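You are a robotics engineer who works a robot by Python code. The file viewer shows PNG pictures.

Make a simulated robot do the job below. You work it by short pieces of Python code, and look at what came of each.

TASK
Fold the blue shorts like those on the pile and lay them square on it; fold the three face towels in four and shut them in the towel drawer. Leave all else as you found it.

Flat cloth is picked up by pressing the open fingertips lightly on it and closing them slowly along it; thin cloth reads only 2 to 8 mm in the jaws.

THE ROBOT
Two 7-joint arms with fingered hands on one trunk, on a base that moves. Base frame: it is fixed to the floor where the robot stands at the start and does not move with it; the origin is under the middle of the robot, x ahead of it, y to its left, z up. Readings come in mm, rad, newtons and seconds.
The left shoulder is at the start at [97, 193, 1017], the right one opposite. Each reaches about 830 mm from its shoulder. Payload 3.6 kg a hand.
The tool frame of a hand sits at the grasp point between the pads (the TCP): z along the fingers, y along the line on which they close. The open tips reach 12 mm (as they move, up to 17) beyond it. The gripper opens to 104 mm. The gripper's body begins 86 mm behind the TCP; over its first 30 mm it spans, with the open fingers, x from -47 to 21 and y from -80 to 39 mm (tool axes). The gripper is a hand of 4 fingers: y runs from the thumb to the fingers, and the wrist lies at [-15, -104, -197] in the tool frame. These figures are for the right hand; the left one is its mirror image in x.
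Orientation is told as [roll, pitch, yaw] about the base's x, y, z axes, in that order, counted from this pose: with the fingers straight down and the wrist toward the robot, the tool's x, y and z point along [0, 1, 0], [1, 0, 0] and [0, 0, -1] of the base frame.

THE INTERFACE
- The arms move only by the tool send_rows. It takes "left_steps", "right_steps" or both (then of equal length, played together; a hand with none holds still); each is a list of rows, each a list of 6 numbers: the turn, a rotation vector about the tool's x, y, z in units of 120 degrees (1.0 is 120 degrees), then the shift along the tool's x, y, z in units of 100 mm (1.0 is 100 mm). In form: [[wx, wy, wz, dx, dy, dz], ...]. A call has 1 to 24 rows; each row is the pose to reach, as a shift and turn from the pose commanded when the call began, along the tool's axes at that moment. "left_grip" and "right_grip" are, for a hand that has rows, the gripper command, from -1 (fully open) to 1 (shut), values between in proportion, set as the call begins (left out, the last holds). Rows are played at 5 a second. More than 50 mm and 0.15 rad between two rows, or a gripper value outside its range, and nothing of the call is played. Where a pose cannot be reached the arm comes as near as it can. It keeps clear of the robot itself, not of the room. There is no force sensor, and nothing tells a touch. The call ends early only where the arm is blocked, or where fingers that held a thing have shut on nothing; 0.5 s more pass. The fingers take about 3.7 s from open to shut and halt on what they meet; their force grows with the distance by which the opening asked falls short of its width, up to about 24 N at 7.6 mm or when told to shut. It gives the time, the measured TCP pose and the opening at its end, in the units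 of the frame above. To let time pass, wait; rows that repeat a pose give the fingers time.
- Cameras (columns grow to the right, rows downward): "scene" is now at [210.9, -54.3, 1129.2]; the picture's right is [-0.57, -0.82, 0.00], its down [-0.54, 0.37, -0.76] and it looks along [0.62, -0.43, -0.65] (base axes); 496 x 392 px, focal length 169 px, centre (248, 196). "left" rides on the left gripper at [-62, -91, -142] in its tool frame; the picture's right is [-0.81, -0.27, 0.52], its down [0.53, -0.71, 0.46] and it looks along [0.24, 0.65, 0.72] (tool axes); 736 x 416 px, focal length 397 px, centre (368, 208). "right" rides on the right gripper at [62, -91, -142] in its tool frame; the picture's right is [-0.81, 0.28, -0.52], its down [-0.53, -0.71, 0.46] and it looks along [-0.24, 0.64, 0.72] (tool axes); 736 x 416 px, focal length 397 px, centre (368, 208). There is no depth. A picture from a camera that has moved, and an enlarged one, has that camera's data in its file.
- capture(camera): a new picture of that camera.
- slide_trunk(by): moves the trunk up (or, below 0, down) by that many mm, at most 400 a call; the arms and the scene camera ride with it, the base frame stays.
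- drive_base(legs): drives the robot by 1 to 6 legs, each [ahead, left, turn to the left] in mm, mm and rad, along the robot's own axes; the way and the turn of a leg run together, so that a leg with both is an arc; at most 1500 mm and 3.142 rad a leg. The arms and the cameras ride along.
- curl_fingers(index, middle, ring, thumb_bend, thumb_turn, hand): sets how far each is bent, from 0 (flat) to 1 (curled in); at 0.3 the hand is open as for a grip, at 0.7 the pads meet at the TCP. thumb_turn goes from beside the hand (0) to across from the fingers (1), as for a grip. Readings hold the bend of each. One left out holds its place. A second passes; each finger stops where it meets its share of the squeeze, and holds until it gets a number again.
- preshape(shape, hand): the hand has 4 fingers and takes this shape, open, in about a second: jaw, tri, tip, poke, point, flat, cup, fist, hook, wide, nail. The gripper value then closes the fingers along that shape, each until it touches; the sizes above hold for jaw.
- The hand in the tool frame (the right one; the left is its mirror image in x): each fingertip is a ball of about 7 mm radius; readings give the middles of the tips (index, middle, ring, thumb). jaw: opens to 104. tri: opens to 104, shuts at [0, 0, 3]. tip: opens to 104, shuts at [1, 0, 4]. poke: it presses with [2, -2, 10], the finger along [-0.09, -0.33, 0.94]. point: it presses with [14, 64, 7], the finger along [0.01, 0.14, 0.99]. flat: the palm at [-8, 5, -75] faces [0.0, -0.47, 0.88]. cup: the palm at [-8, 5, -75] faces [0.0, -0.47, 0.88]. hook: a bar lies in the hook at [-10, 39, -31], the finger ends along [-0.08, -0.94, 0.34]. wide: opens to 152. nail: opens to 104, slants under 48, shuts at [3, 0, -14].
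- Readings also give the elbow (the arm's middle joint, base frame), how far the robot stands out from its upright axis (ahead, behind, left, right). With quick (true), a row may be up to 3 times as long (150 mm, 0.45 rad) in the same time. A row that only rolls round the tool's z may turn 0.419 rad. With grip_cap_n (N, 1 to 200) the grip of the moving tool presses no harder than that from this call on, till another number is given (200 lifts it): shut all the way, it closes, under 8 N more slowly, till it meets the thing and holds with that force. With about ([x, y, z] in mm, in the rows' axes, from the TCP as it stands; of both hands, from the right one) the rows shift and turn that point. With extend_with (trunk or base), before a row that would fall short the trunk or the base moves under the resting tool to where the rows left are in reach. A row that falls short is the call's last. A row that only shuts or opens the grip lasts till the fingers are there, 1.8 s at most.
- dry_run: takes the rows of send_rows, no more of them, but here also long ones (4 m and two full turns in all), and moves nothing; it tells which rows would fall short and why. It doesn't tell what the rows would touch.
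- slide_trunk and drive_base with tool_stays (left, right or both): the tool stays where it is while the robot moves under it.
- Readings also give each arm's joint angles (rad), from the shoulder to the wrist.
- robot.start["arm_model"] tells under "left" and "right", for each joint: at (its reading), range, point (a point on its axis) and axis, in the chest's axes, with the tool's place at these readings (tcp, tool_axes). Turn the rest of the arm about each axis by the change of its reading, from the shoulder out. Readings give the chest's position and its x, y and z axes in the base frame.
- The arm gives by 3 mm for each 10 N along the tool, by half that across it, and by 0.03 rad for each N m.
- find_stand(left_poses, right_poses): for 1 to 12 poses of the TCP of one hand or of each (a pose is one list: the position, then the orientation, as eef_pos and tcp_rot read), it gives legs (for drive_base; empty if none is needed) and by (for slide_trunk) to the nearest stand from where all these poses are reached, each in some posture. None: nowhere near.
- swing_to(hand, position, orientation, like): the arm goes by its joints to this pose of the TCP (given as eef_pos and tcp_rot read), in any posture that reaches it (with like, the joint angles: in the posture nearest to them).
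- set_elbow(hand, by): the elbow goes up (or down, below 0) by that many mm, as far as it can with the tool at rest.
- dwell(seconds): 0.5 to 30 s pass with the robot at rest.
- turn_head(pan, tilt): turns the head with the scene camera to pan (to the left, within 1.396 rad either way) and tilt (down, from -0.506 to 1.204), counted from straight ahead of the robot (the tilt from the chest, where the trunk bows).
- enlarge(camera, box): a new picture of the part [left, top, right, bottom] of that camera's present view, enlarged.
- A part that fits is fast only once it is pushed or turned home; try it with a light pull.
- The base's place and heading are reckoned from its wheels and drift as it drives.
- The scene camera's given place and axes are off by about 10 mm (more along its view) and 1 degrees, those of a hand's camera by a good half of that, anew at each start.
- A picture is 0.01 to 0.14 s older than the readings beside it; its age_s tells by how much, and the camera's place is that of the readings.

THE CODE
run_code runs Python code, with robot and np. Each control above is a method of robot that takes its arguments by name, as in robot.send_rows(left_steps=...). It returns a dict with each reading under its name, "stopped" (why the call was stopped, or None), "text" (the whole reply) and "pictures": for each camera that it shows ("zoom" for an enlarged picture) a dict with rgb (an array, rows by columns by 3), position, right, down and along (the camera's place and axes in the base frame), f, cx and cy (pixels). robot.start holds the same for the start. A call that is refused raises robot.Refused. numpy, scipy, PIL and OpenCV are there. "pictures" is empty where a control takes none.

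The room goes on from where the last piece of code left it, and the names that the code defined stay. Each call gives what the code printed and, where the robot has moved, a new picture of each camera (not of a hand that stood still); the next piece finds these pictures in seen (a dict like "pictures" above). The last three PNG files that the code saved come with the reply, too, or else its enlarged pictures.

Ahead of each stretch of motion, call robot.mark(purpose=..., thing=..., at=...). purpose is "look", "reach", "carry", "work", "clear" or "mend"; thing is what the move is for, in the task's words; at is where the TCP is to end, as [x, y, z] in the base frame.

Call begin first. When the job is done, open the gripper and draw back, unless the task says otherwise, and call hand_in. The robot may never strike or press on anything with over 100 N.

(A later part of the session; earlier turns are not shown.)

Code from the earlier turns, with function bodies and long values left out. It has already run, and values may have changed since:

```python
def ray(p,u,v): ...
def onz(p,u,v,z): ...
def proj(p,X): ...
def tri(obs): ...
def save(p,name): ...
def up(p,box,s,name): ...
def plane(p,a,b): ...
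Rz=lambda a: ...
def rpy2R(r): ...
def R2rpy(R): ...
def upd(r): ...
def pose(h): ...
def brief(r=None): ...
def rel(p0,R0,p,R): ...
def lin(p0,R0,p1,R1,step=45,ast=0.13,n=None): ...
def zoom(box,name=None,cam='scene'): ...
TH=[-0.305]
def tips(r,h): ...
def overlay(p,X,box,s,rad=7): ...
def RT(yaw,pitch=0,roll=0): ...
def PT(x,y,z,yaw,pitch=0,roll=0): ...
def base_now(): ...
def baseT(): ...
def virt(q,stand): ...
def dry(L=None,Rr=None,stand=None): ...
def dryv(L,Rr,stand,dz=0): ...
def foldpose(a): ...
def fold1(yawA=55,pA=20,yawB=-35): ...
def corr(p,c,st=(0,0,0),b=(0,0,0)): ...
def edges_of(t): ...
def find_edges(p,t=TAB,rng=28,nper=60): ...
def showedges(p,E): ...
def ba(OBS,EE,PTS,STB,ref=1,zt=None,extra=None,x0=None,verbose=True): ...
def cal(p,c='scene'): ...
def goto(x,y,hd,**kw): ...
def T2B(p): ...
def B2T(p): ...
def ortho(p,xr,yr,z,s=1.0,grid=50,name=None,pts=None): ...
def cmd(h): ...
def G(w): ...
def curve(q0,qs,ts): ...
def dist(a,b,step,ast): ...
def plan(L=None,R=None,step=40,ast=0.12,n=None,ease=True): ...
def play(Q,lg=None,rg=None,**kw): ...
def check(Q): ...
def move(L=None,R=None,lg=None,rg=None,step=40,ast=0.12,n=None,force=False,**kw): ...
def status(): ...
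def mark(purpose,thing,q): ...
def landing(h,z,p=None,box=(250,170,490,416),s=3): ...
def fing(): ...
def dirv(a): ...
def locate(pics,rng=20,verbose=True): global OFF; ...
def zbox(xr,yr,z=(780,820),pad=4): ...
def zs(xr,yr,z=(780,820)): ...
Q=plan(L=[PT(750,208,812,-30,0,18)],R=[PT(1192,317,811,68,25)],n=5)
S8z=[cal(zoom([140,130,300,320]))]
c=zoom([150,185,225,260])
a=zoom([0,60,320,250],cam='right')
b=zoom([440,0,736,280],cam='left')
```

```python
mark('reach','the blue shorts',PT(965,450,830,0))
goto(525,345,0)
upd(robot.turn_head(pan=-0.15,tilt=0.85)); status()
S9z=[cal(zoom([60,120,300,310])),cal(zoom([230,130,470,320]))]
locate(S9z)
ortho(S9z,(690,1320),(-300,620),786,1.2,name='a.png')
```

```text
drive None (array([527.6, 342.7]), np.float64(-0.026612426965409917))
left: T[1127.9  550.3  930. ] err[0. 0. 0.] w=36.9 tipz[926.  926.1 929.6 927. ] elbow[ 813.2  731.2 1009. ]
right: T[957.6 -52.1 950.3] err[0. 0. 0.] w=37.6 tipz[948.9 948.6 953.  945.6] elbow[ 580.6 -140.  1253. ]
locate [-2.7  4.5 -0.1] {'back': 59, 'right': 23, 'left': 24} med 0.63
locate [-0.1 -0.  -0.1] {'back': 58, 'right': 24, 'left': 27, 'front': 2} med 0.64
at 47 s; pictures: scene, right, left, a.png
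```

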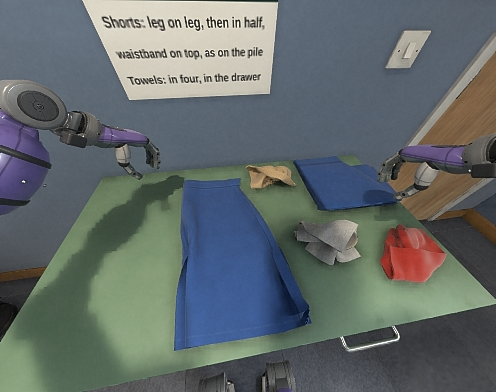

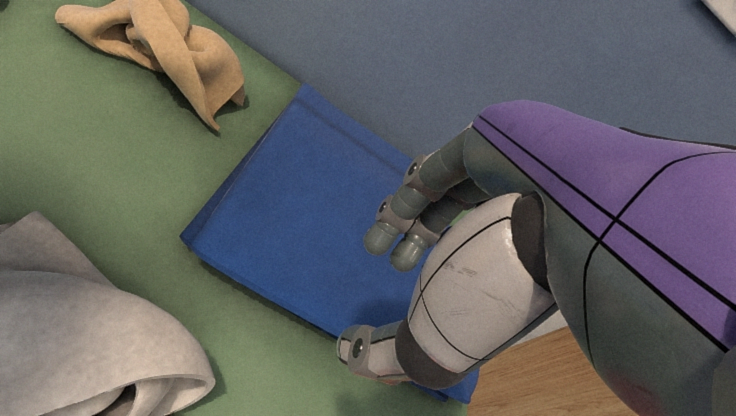

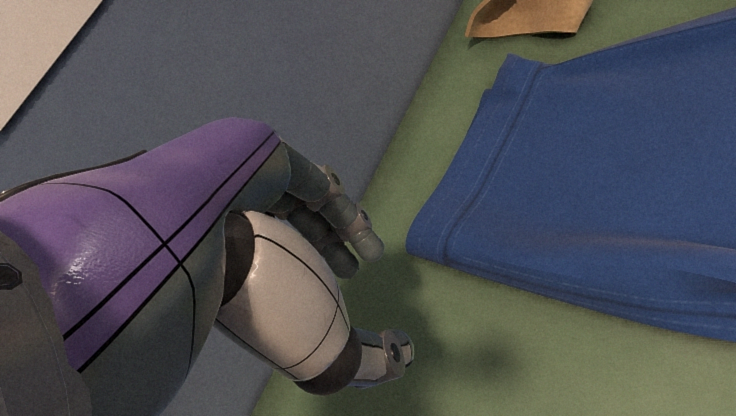

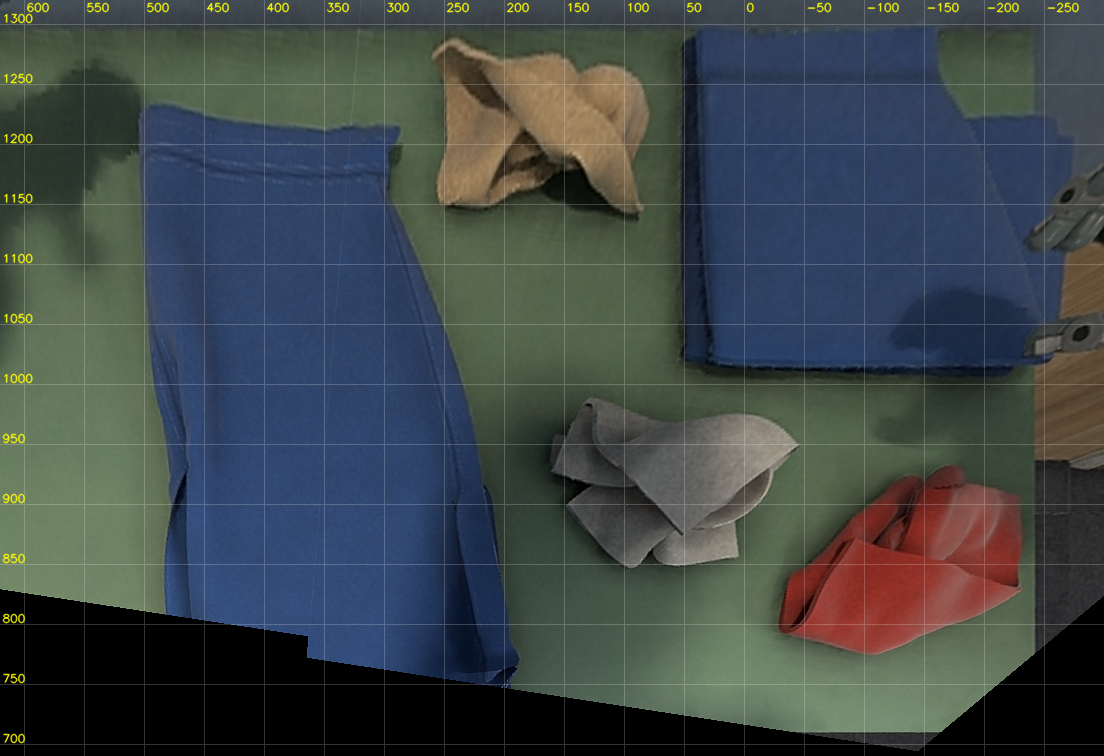

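```python
R9,L9=cal(seen['right'],'right'),cal(seen['left'],'left')
def tiles(): return [cal(zoom(b)) for b in ([0,140,260,392],[236,140,496,392])]
S9=tiles(); locate(S9); status()
Zp=cal(zoom([285,145,410,225],'a.png'))
a=ortho(R9,(950,1330),(-280,100),806,2); b=ortho(Zp,(950,1330),(-280,100),806,2); save(np.hstack([a,b]),'b.png')
ortho(S9,(720,1260),(150,560),790,1.6,name='c.png')
```

```text
locate [ 0.6 -0.1  0. ] {'back': 68, 'right': 23, 'left': 48, 'front': 55} med 0.75
locate [-0.5  0.   0. ] {'back': 41, 'right': 24, 'left': 49, 'front': 59} med 0.68
left: T[1126.   554.3  930. ] err[0. 0. 0.] w=36.9 tipz[926.  926.1 929.6 927. ] elbow[ 811.8  736.1 1009. ]
right: T[954.  -47.6 950.3] err[0. 0. 0.] w=37.6 tipz[948.9 948.6 953.  945.6] elbow[ 576.8 -134.4 1253. ]
at 47 s; pictures: a.png, b.png, c.png
```

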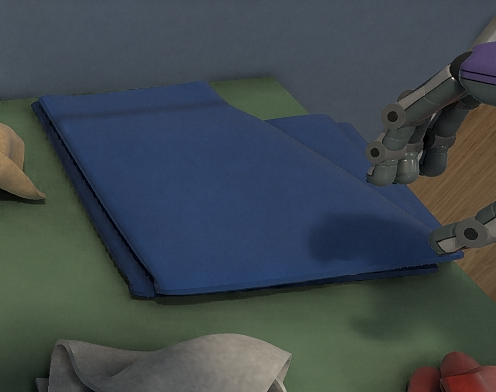

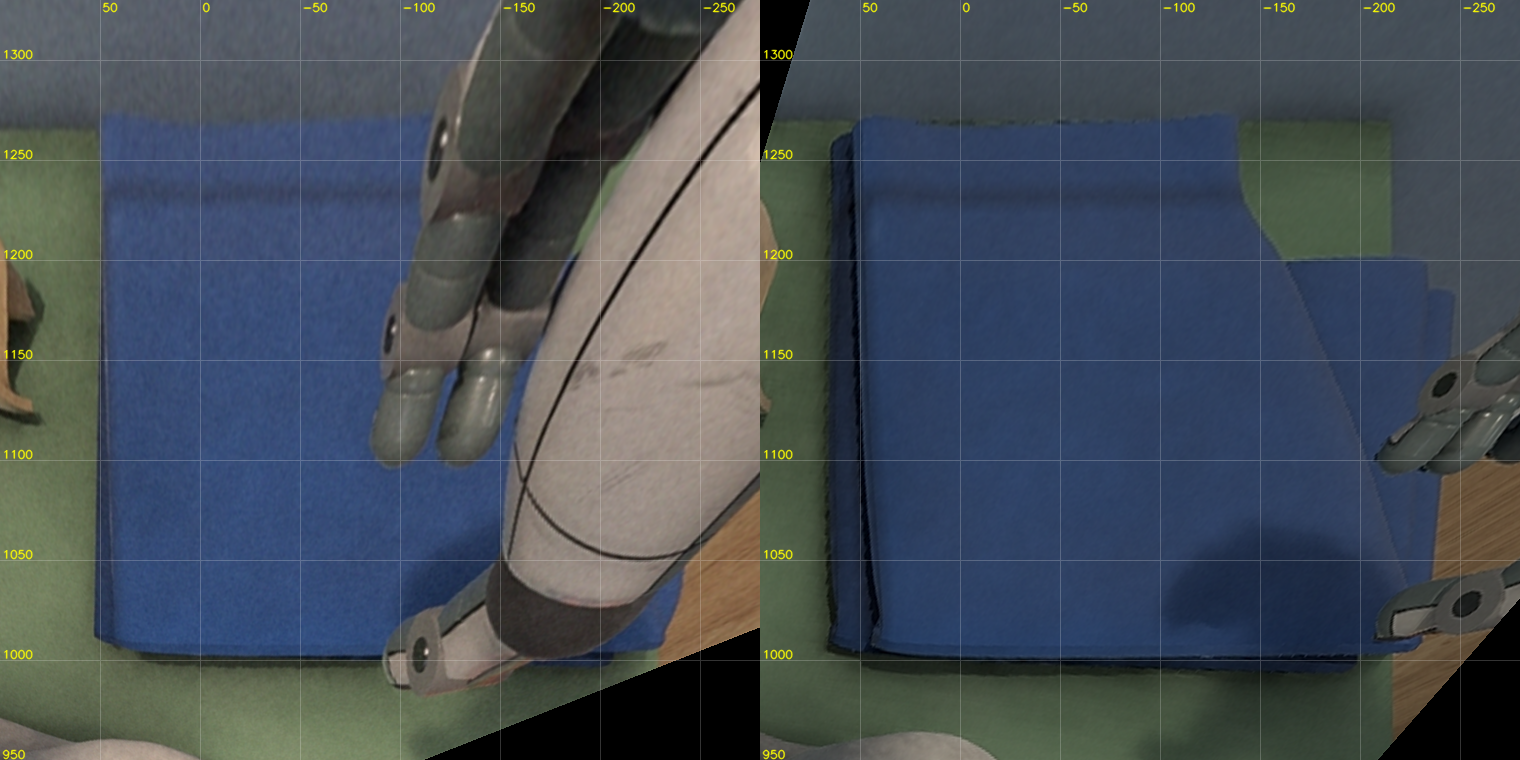

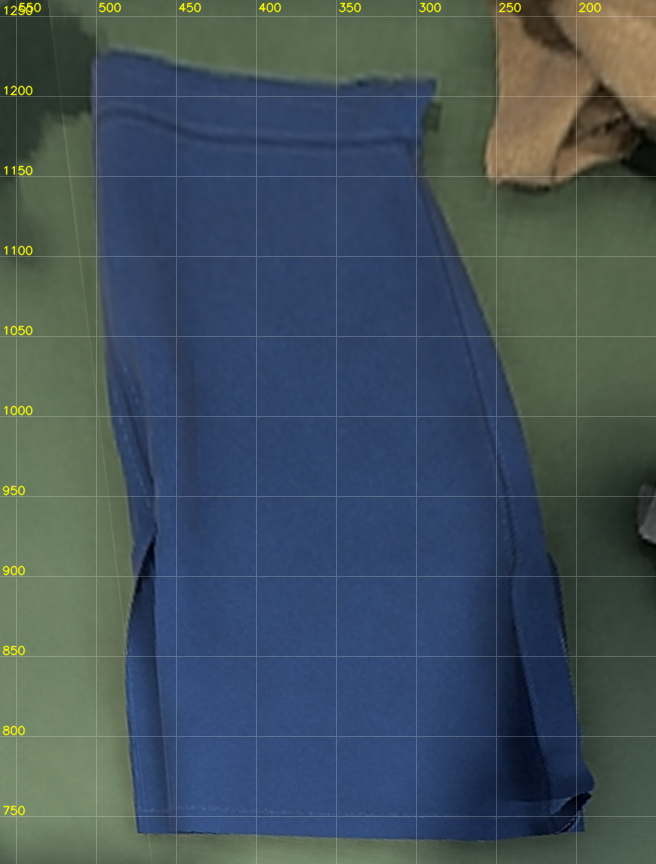

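```python
qL=lambda x,y,z,p=0:PT(x,y,z,-6,p,-4); qR=lambda x,y,z,p=0:PT(x,y,z,6,p,4)
mark('reach','the blue shorts',qR(965,256,792))
move(L=[PT(1010,480,880,-15),qL(965,452,835),qL(965,452,812)],R=[PT(960,190,900,4),qR(965,256,835),qR(965,256,812)],lg=G(80),rg=G(80),step=35)
move(L=[qL(965,452,792)],R=[qR(965,256,792)],step=8); fing()
```

```text
left: T[964.7 451.9 812.5] err[-0.3 -0.1  0.5] w=79.5 tipz[808.9 807.5 810.4 809.5] elbow[727.7 728.7 916. ]
right: T[965.2 256.3 811.9] err[ 0.2  0.3 -0.1] w=79.6 tipz[807.6 807.4 810.4 809.7] elbow[742.9 -29.6 918. ]
left: T[965.1 451.5 795.9] err[ 0.1 -0.5  3.9] w=79.0 tipz[792.6 791.8 794.1 792.3] elbow[719.2 729.  912. ]
right: T[965.5 256.  794.9] err[0.5 0.  2.9] w=79.5 tipz[791.  790.9 793.8 792.2] elbow[734.7 -30.2 913. ]
L [[-6.2, 46.6, 4.0], [10.5, 47.3, 3.7], [27.1, 48.0, 0.3], [0.1, -48.9, 3.4]] [0.4, 0.4, 0.4, 0.39, 0.99] [-0.066, -0.005, -0.436]
R [[5.8, 47.9, 4.6], [-10.9, 46.5, 3.6], [-28.0, 48.0, -0.5], [0.2, -47.6, 2.4]] [0.39, 0.39, 0.39, 0.39, 0.98] [0.068, -0.007, -0.223]
at 51 s; pictures: scene, right, left
```

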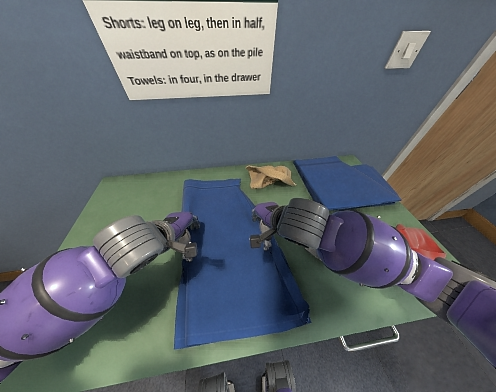

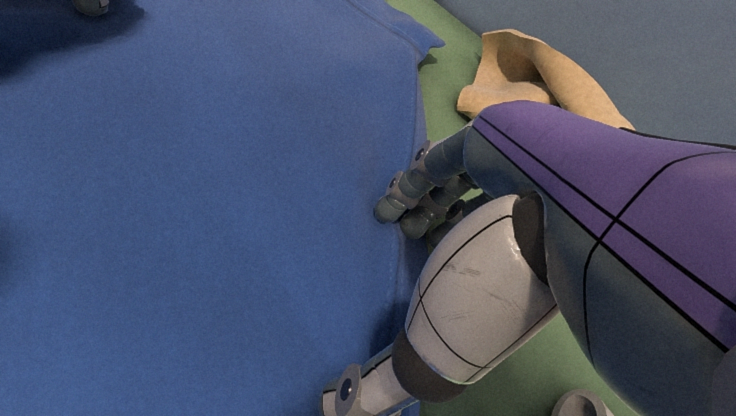

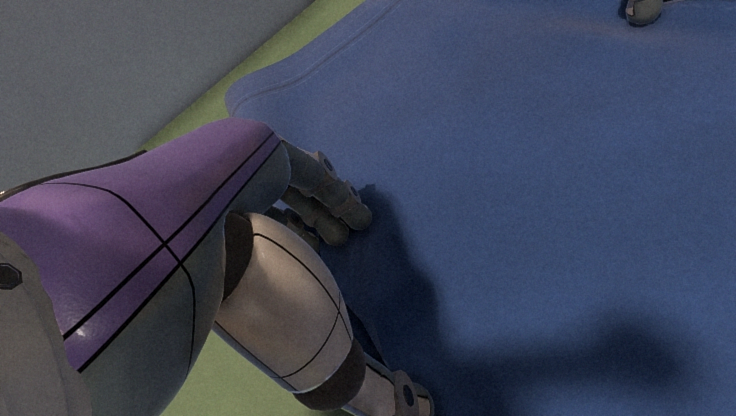

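```python
mark('work','the blue shorts',qR(965,256,793))
move(L=[qL(965,452,793)],R=[qR(965,256,792.5)],lg=G(38),rg=G(38),n=7); fing()
ortho(tiles(),(720,1260),(150,560),790,1.6,name='c.png')
```

```text
left: T[965.6 451.5 795.6] err[ 0.6 -0.5  2.6] w=21.4 tipz[793.5 791.9 792.4 792.6] elbow[719.2 729.  911. ]
right: T[966.3 256.2 794.9] err[1.3 0.2 2.4] w=22.6 tipz[791.9 789.8 793.1 792.5] elbow[734.7 -30.2 913. ]
L [[-5.8, 15.0, 2.6], [9.8, 19.6, 3.1], [28.3, 12.9, 1.3], [-0.6, -18.6, 3.0]] [0.65, 0.61, 0.65, 0.62, 1.0] [-0.068, -0.005, -0.435]
R [[6.8, 15.4, 3.6], [-10.2, 17.6, 4.5], [-28.2, 11.4, -0.1], [1.1, -18.2, 2.4]] [0.64, 0.62, 0.66, 0.61, 1.0] [0.07, -0.005, -0.222]
at 55 s; pictures: scene, right, left, c.png
```

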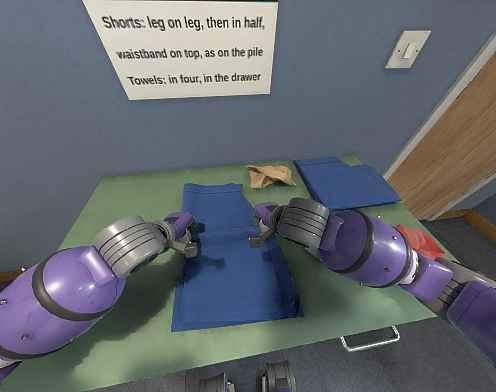

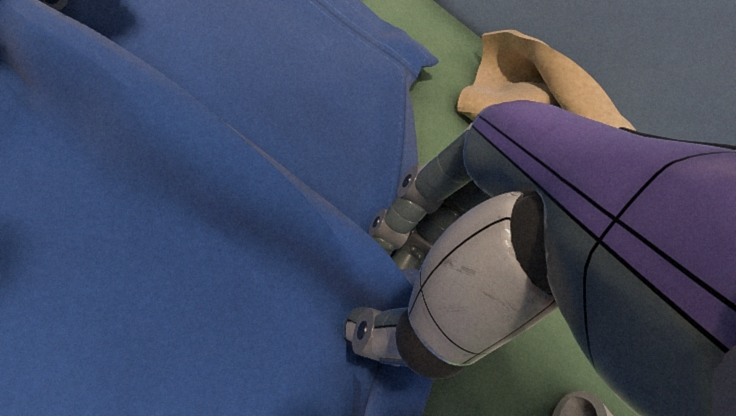

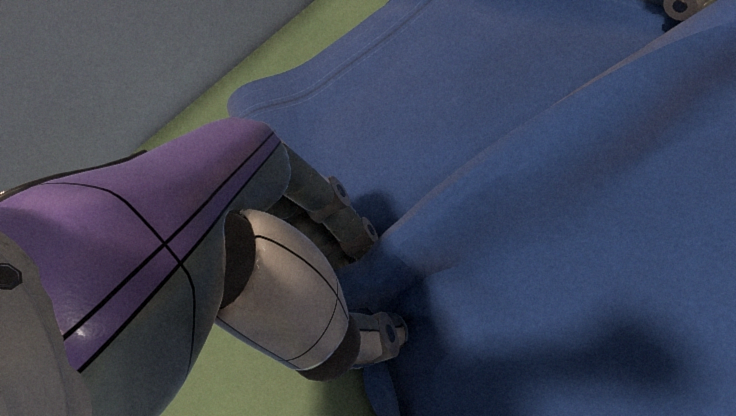

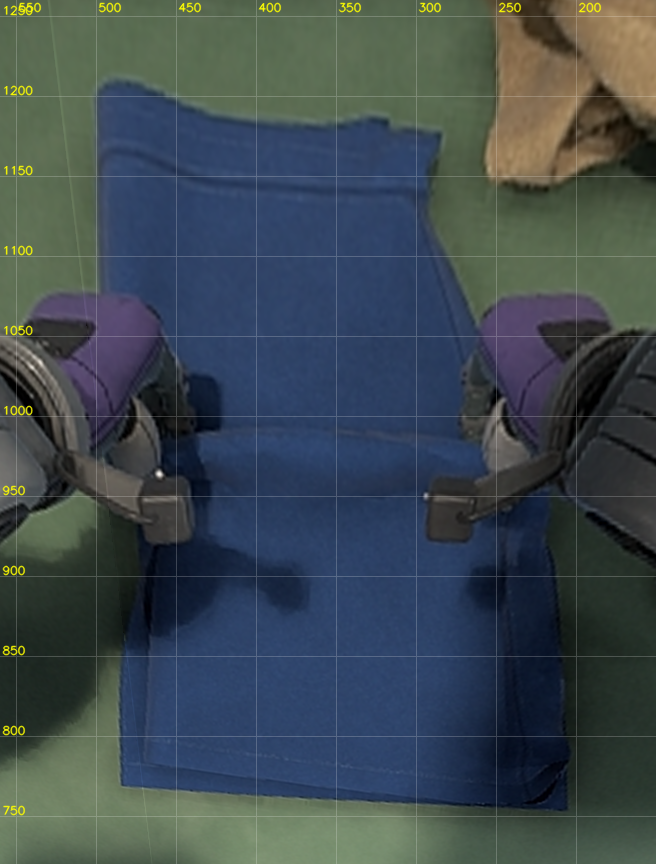

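```python
move(L=[qL(965,452,793)],R=[qR(965,256,792.5)],lg=1,rg=1,n=5); fing()
mark('carry','the blue shorts',qR(965,256,880))
move(L=[qL(965,452,880)],R=[qR(965,256,880)],step=15); fing()
zoom([150,170,350,340],'a.png')
```

```text
left: T[965.6 450.9 796. ] err[ 0.6 -1.1  3. ] w=10.7 tipz[791.6 792.3 793.4 794.1] elbow[719.2 729.  911. ]
right: T[965.5 256.  795.6] err[0.5 0.  3.1] w=7.8 tipz[791.5 792.8 793.7 795. ] elbow[733.8 -30.6 914. ]
L [[-5.7, 10.8, 4.9], [11.0, 11.7, 3.0], [27.6, 9.2, 0.7], [-0.8, -8.3, 1.9]] [0.68, 0.66, 0.69, 0.65, 1.0] [-0.07, -0.005, -0.436]
R [[5.6, 9.9, 4.6], [-10.8, 10.0, 2.1], [-27.2, 6.7, 0.0], [2.1, -8.6, 0.7]] [0.68, 0.69, 0.7, 0.66, 1.0] [0.07, -0.005, -0.222]
left: T[964.7 452.1 879.9] err[-0.3  0.1 -0.1] w=3.4 tipz[877.3 875.7 877.3 879.5] elbow[762.5 722.5 934. ]
right: T[964.8 255.4 880. ] err[-0.2 -0.6  0. ] w=0.6 tipz[874.8 875.  878.7 878.8] elbow[776.4 -22.4 937. ]
L [[-13.2, 8.4, 3.5], [11.1, 9.8, 3.5], [27.9, 5.5, 0.7], [-4.3, -10.2, 0.7]] [0.67, 0.68, 0.7, 0.67, 1.0] [-0.068, 0.0, -0.435]
R [[5.5, 7.9, 5.6], [-10.5, 6.8, 4.3], [-28.5, 1.3, -0.6], [1.3, -8.3, 1.3]] [0.67, 0.7, 0.71, 0.68, 1.0] [0.068, 0.0, -0.223]
at 58 s; pictures: scene, right, left, a.png
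```

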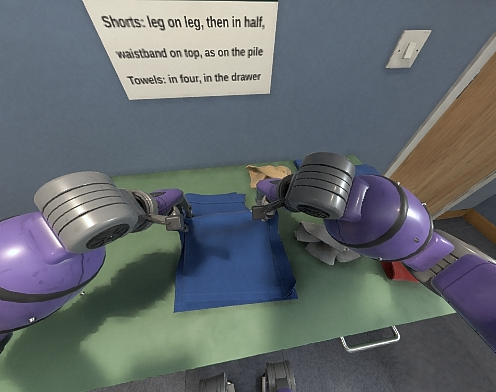

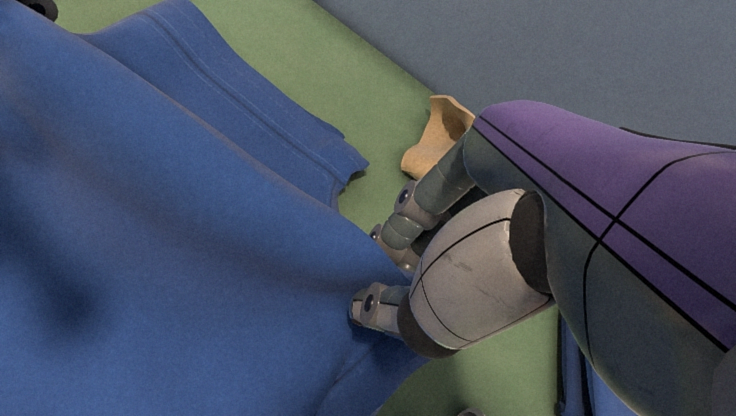

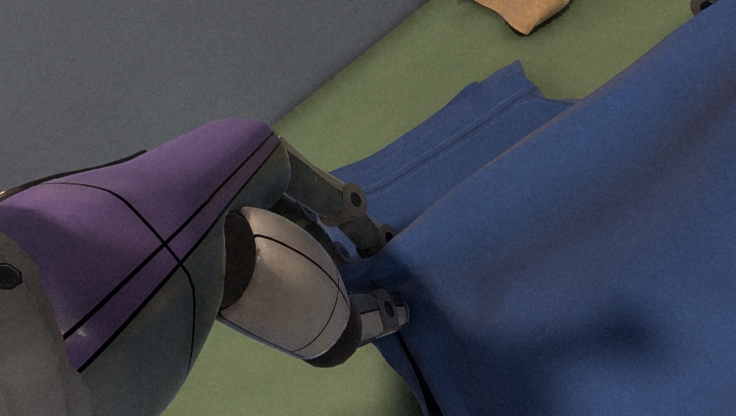

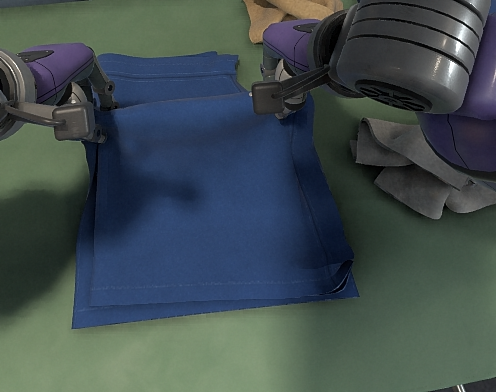

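```python
a=ortho(tiles(),(720,1260),(150,560),783,1.6)
b=ortho([cal(seen['left'],'left')],(720,1260),(150,560),790,1.6); c=ortho([cal(seen['right'],'right')],(720,1260),(150,560),790,1.6)
save(np.hstack([a,b,c]),'a.png')
a=zoom([300,200,560,416],cam='left'); b=zoom([240,200,500,416],cam='right'); save(np.hstack([a['rgb'],b['rgb']]),'b.png')
```

```text
at 59 s; pictures: a.png, b.png
```

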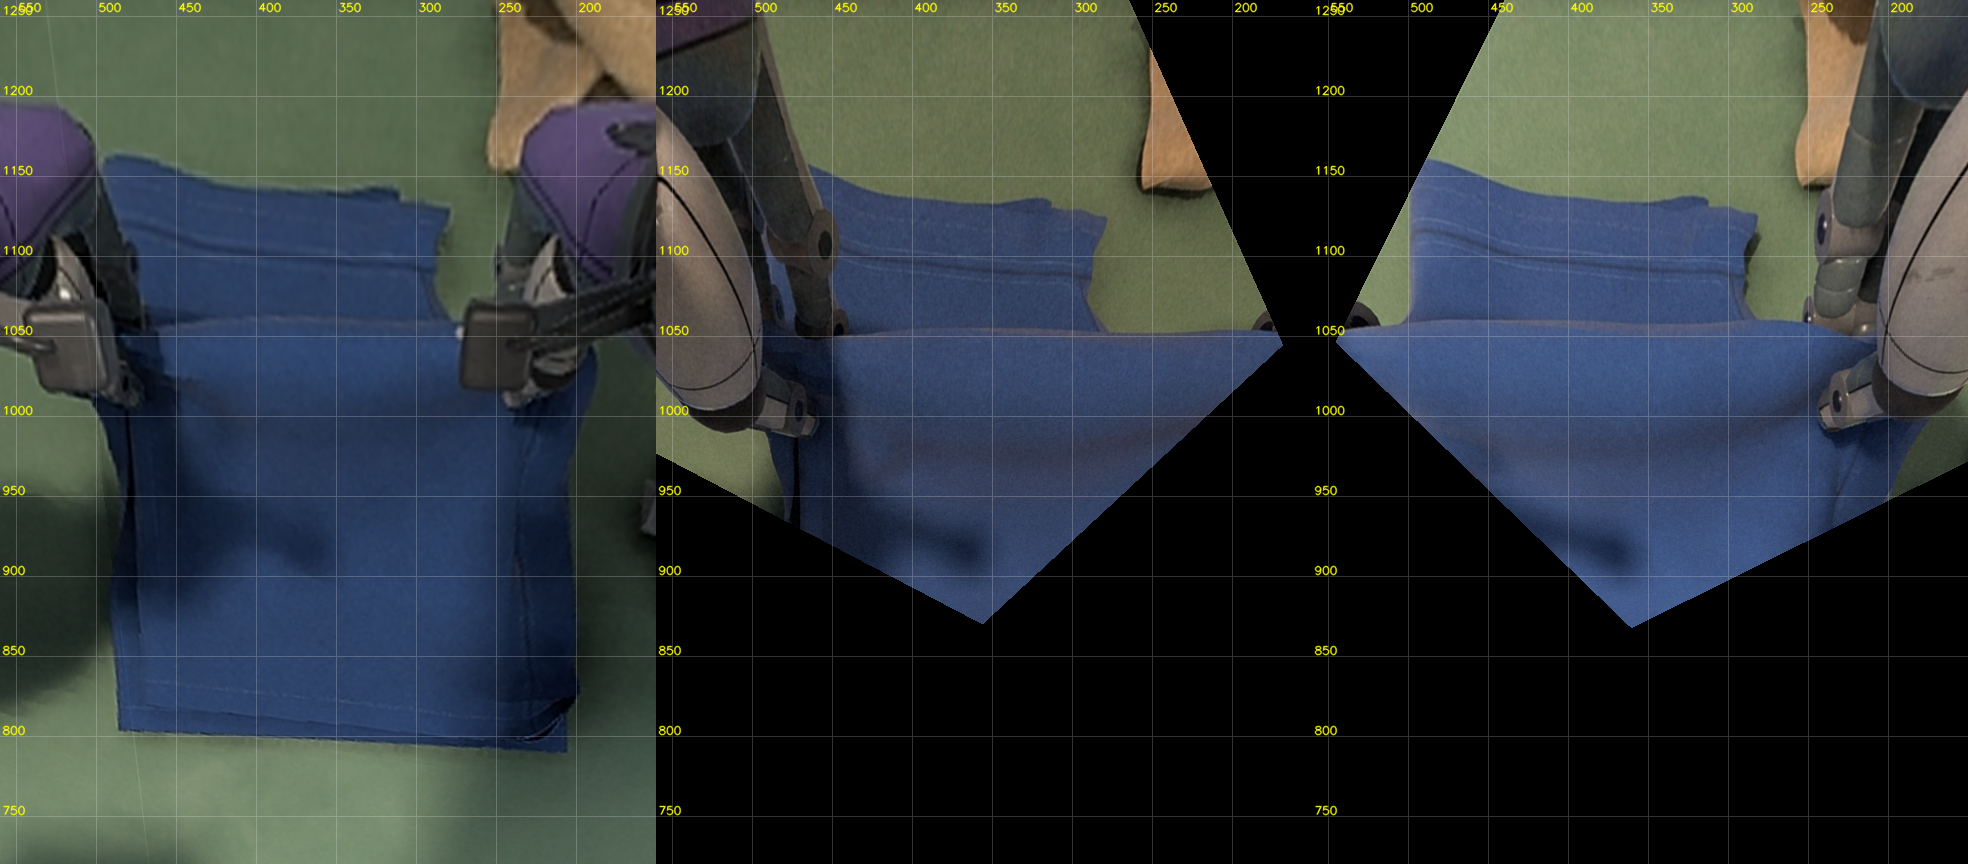

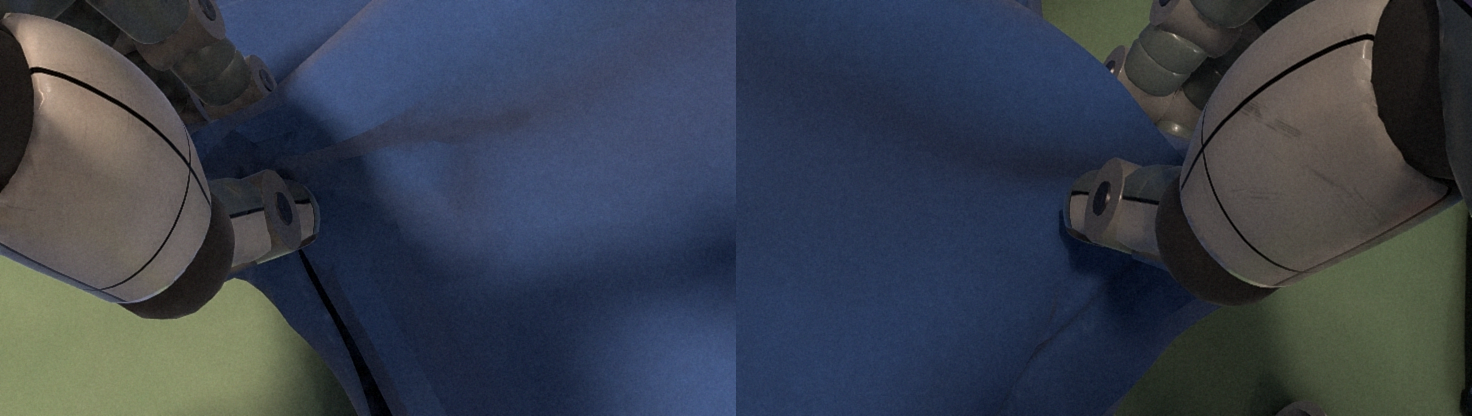

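```python
mark('carry','the blue shorts',qR(1065,256-457,1060))
move(L=[qL(968,452,980),qL(1000,452,1040,5),qL(1065,452,1065,10)],R=[qR(968,256,980),qR(1000,256,1040,5),qR(1065,256,1065,10)],step=22); fing()
zoom([130,60,370,300],'a.png')
```

```text
left: T[1065.   451.9 1064.9] err[ 0.  -0.1 -0.1] w=1.9 tipz[1062.5 1062.  1062.9 1061.5] elbow[ 849.1  725.5 1086. ]
right: T[1065.3  256.  1064.3] err[ 0.3 -0.  -0.7] w=0.4 tipz[1061.6 1060.5 1063.2 1061.7] elbow[ 857.1  -23.6 1091. ]
L [[-8.2, 9.8, 4.7], [10.7, 9.1, 3.7], [27.4, 4.1, 0.8], [-2.7, -9.2, 2.1]] [0.66, 0.69, 0.71, 0.68, 1.0] [-0.072, -0.168, -0.435]
R [[5.9, 8.9, 4.7], [-10.5, 6.8, 4.3], [-28.5, 1.3, -0.6], [1.3, -8.3, 1.3]] [0.67, 0.69, 0.71, 0.68, 1.0] [0.068, -0.173, -0.222]
at 62 s; pictures: scene, right, left, a.png
```

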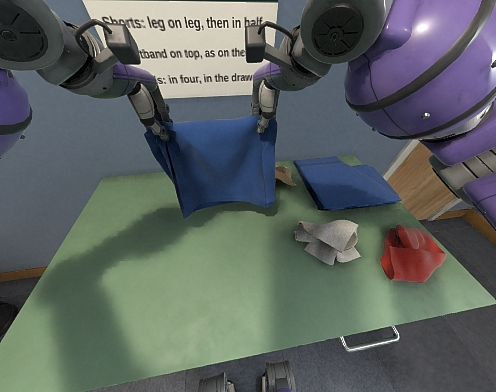

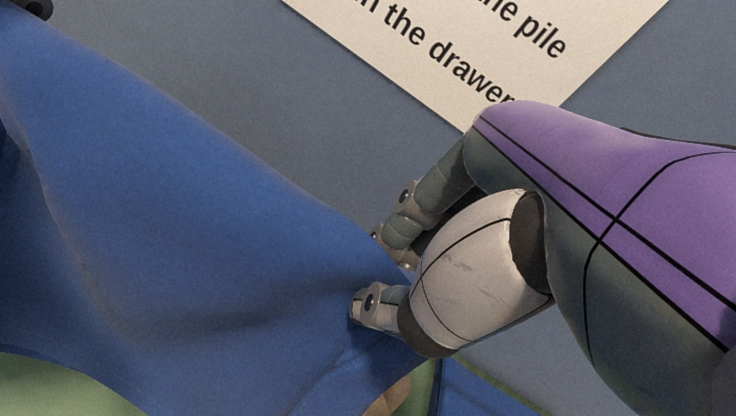

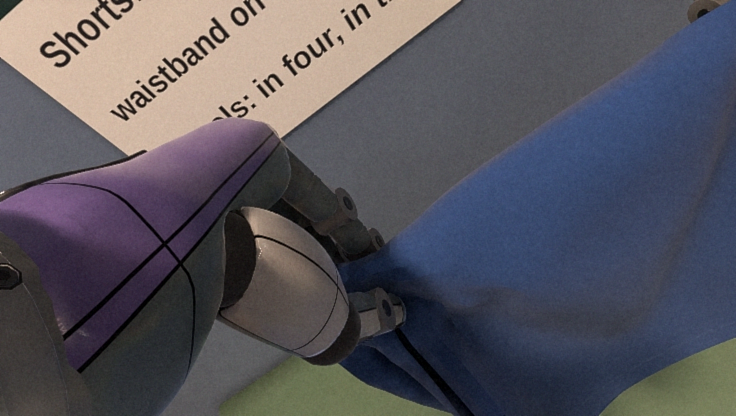

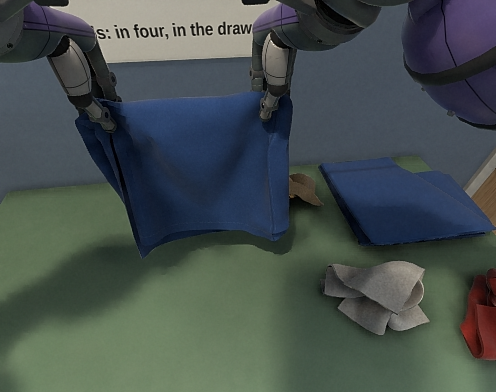

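```python
(bx,by),hd=baseT()
goto(bx,by-457,hd)
S10=tiles(); locate(S10); status()
a=zoom([130,90,330,250],'a.png')
```

```text
drive None (array([ 529.2, -108.1]), np.float64(-0.4682095646233907))
locate [-3.9 -7.6  0.2] {'back': 26, 'right': 62, 'front': 27} med 0.57
locate [-0.8  0.4  0.2] {'back': 29, 'right': 62, 'front': 32} med 0.55
left: T[1066.3  -15.5 1064.5] err[0. 0. 0.] w=1.9 tipz[1062.1 1061.8 1062.7 1061. ] elbow[ 850.2  258.9 1086. ]
right: T[1065.9 -211.4 1064.8] err[0. 0. 0.] w=0.4 tipz[1062.1 1061.  1063.7 1062.2] elbow[ 858.6 -490.5 1092. ]
at 69 s; pictures: scene, right, left, a.png
```

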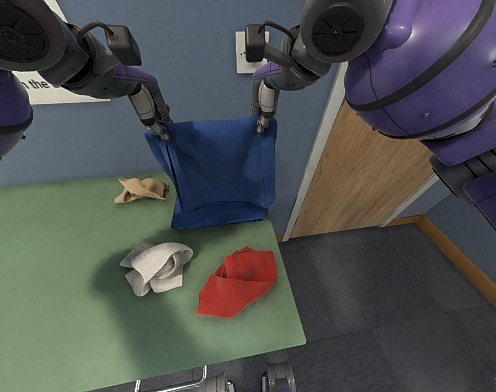

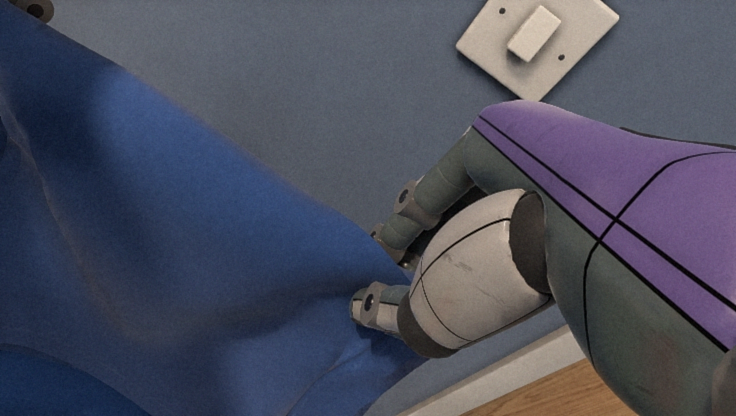

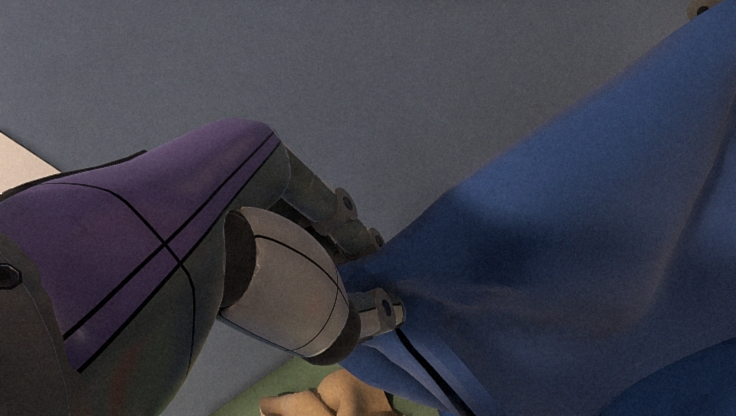

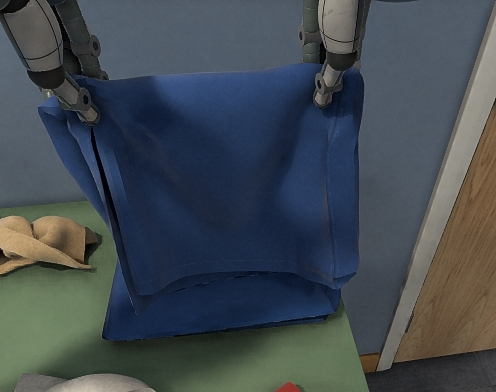

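```python
Zh=cal(a)
for n,(u,v) in dict(hl=(135,313),hm=(250,272),hr=(338,289),hr2=(357,272)).items():
    print(n,[B2T(onz(Zh,u,v,z)) for z in (860,875,890)])
for n,(u,v) in dict(pl=(104,337),pr=(335,314)).items(): print(n,B2T(onz(Zh,u,v,800)))
o,d=ray(cal(seen['scene']),247,52); o=B2T(o); d=d@Rz(TH[0]); print('switch',o+d*(1305-o[0])/d[0])
print(tri([(cal(seen['right'],'right'),0,347),(Zh,250,272)]))
```

```text
hl [array([1001. ,   -3.7,  860. ]), array([989.8,  -8.8, 875. ]), array([978.6, -13.9, 890. ])]
hm [array([1040.6, -131. ,  860. ]), array([1027.8, -131. ,  875. ]), array([1015., -131.,  890.])]
hr [array([1000.8, -227.6,  860. ]), array([ 989.6, -223.7,  875. ]), array([ 978.5, -219.7,  890. ])]
hr2 [array([1022.2, -255.4,  860. ]), array([1010.2, -250.3,  875. ]), array([ 998.1, -245.3,  890. ])]
pl [1015.7   49.9  800. ]
pr [1007.4 -230.7  800. ]
switch [1305.  -217.  1151.9]
(array([ 912.3, -412.8,  947.1]), [31.6, 31.6])
at 69 s; pictures: none, as the robot has not moved
```

```python
yl,yr=-5,-201
mark('carry','the blue shorts',qR(1230,yr,1045))
move(L=[qL(1150,yl,1060,25),qL(1230,yl,1045,40)],R=[qR(1150,yr,1060,25),qR(1230,yr,1045,40)],step=22,ast=0.08); fing()
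Zh=cal(zoom([150,100,310,230],'a.png'))
```

```text
left: T[1229.6   -4.2 1044.9] err[-0.4  0.8 -0.1] w=1.5 tipz[1047.9 1047.3 1044.  1038.8] elbow[ 842.8  243.7 1028. ]
right: T[1230.3 -199.7 1045.3] err[0.3 1.3 0.3] w=0.0 tipz[1047.7 1045.5 1043.4 1038. ] elbow[ 859.6 -465.8 1036. ]
L [[-7.5, 10.8, 5.7], [10.7, 9.1, 3.7], [28.0, 2.8, 1.5], [-3.3, -7.6, 1.8]] [0.65, 0.68, 0.71, 0.68, 1.0] [-0.07, -0.696, -0.434]
R [[5.9, 8.9, 4.7], [-10.9, 7.5, 5.3], [-28.7, -0.4, 0.3], [1.5, -8.3, 2.7]] [0.66, 0.69, 0.71, 0.68, 1.0] [0.063, -0.696, -0.222]
at 71 s; pictures: scene, right, left, a.png
```

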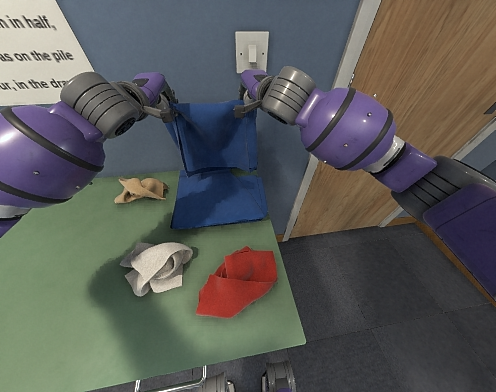

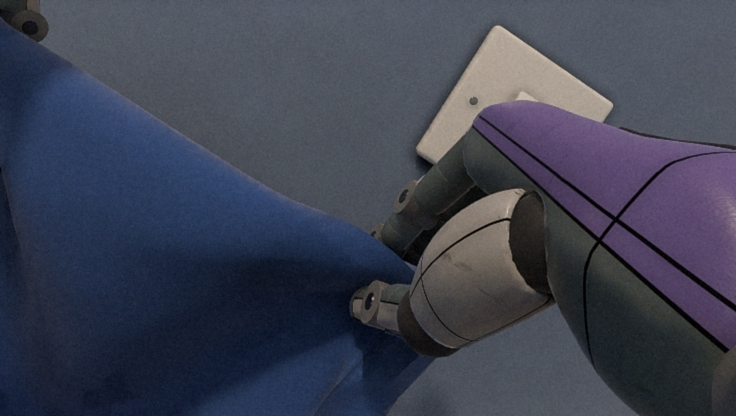

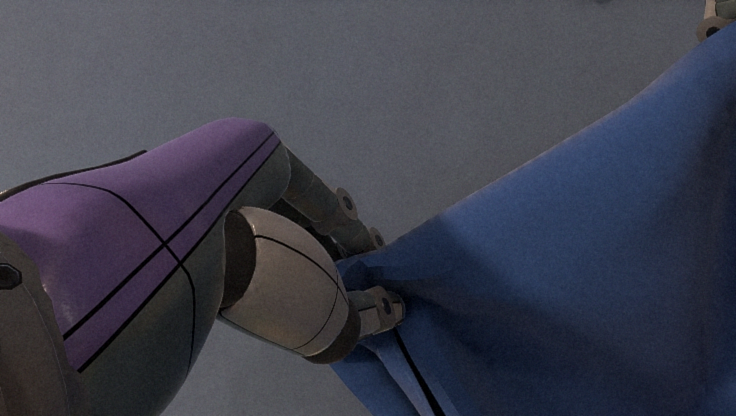

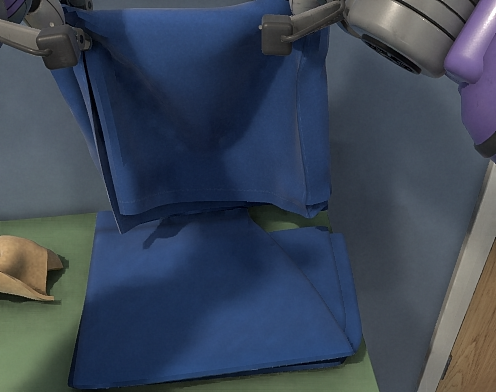

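```python
for n,(u,v) in dict(hl=(120,234),hl_up=(122,217),hm=(230,203),hr=(311,217),hr2=(330,203)).items():
    print(n,[B2T(onz(Zh,u,v,z)) for z in (825,840,855)])
for n,(u,v) in dict(pl=(70,386),pr=(352,358),wl=(98,211),hem=(325,227),shadow=(146,246)).items(): print(n,B2T(onz(Zh,u,v,804)))
```

```text
hl [array([1201.8,   11.8,  825. ]), array([1184.1,    6.5,  840. ]), array([1166.5,    1.3,  855. ])]
hl_up [array([1233.,   12.,  825.]), array([1214.2,    6.7,  840. ]), array([1195.4,    1.4,  855. ])]
hm [array([1241.2, -120.1,  825. ]), array([1222.1, -120.5,  840. ]), array([1203. , -120.9,  855. ])]
hr [array([1199.7, -216.8,  825. ]), array([1182.1, -213.6,  840. ]), array([1164.5, -210.5,  855. ])]
hr2 [array([1223., -245.,  825.]), array([1204.6, -240.8,  840. ]), array([1186.2, -236.6,  855. ])]
pl [1011.4   48.2  804. ]
pr [1003.  -226.6  804. ]
wl [1276.1   51.2  804. ]
hem [1202.5 -235.6  804. ]
shadow [1199.7  -13.8  804. ]
at 71 s; pictures: none, as the robot has not moved
```

```python
mark('carry','the blue shorts',qR(1255,yr,1012))
move(L=[qL(1250,yl,1036,50),qL(1256,yl,1012,52)],R=[qR(1250,yr,1036,50),qR(1256,yr,1012,52)],step=12,ast=0.06)
Zh=cal(zoom([150,110,310,235],'a.png'))
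```

```text
left: T[1256.    -4.3 1011.6] err[ 0.   0.7 -0.4] w=1.5 tipz[1016.9 1016.1 1011.8 1004.2] elbow[826.8 228.6 980. ]
right: T[1255.9 -200.  1012.4] err[-0.1  1.   0.4] w=0.0 tipz[1016.8 1014.6 1010.8 1004.3] elbow[ 843.9 -454.3  990. ]
at 73 s; pictures: scene, right, left, a.png
```

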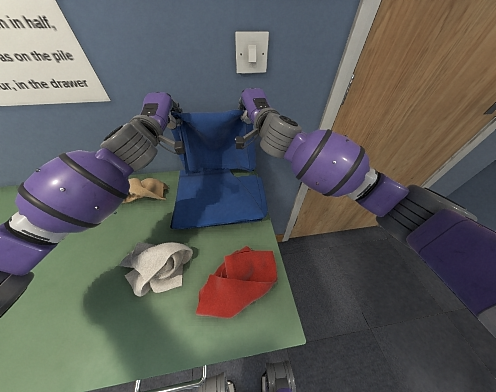

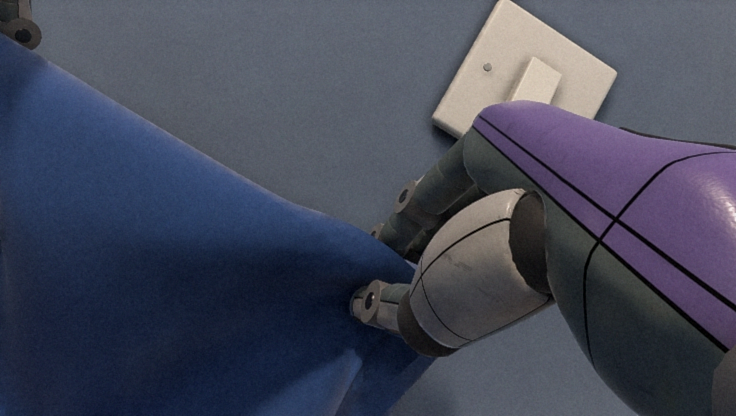

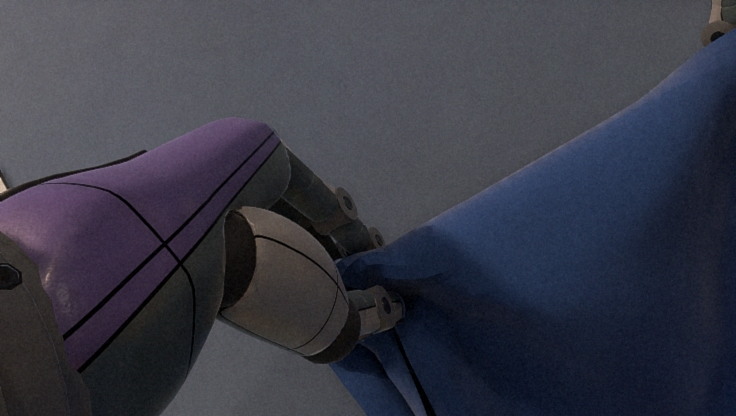

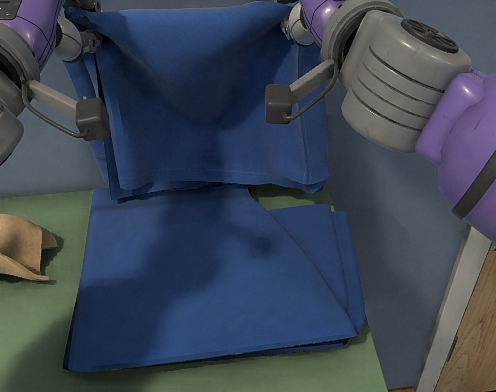

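```python
mark('carry','the blue shorts',qR(1040,yr,835))
move(L=[qL(1220,yl,998,50),qL(1155,yl,952,44),qL(1090,yl,893,38)],R=[qR(1220,yr,998,50),qR(1155,yr,952,44),qR(1090,yr,893,38)],step=16,ast=0.06)
Zh=cal(zoom([150,130,310,255],'a.png'))
a=ortho(cal(seen['left'],'left'),(950,1330),(-280,100),825,1.6); b=ortho(cal(seen['right'],'right'),(950,1330),(-280,100),825,1.6); save(np.hstack([a,b]),'b.png')
```

```text
left: T[1090.3   -4.2  892.8] err[ 0.3  0.8 -0.2] w=1.5 tipz[895.4 895.  891.9 886.5] elbow[734.2 285.5 943. ]
right: T[1089.6 -199.9  893.7] err[-0.4  1.1  0.7] w=0.0 tipz[895.8 893.6 891.9 886.5] elbow[ 763.9 -507.3  945. ]
at 76 s; pictures: scene, right, left, a.png, b.png
```

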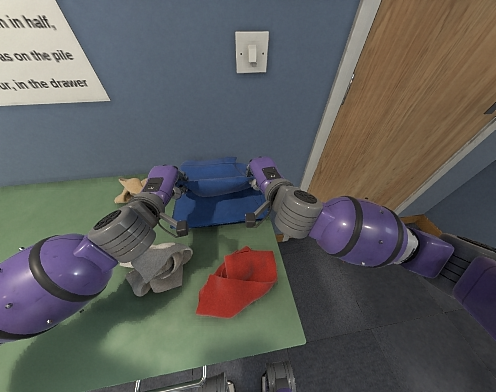

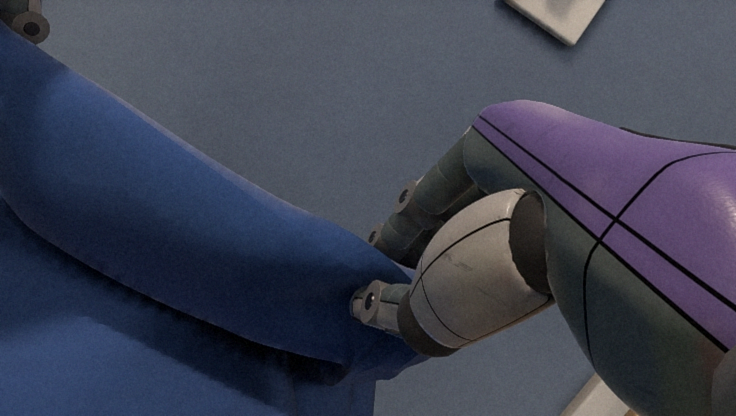

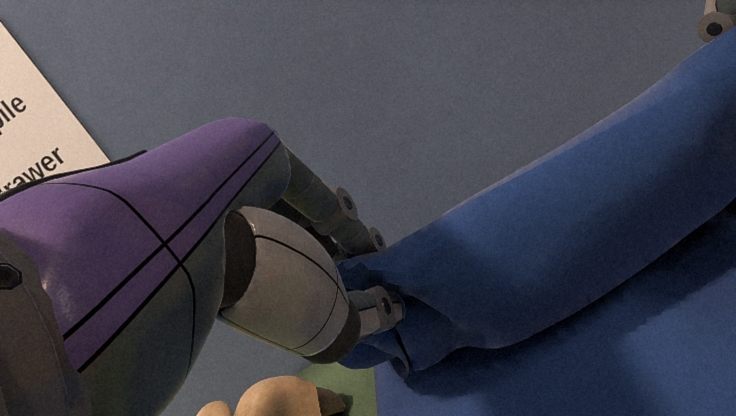

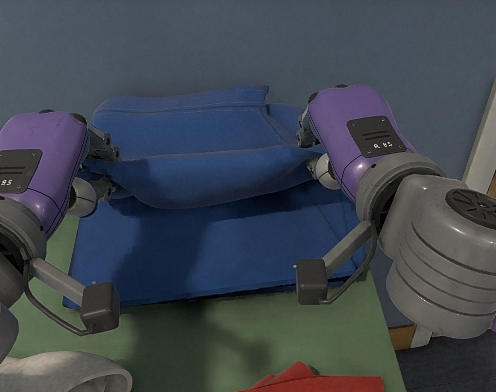

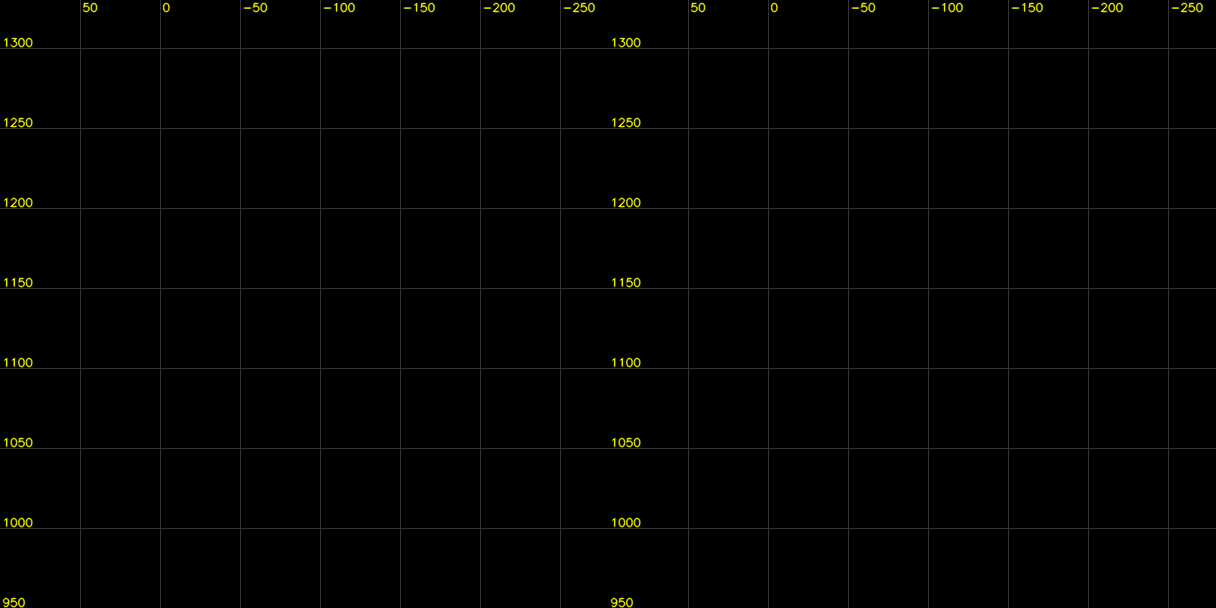

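```python
def now(c): return cal(robot.capture(camera=c)['pictures'][c],c)
ortho(Zh,(950,1330),(-280,100),822,2,name='a.png')
```

```text
at 76 s; pictures: a.png
```

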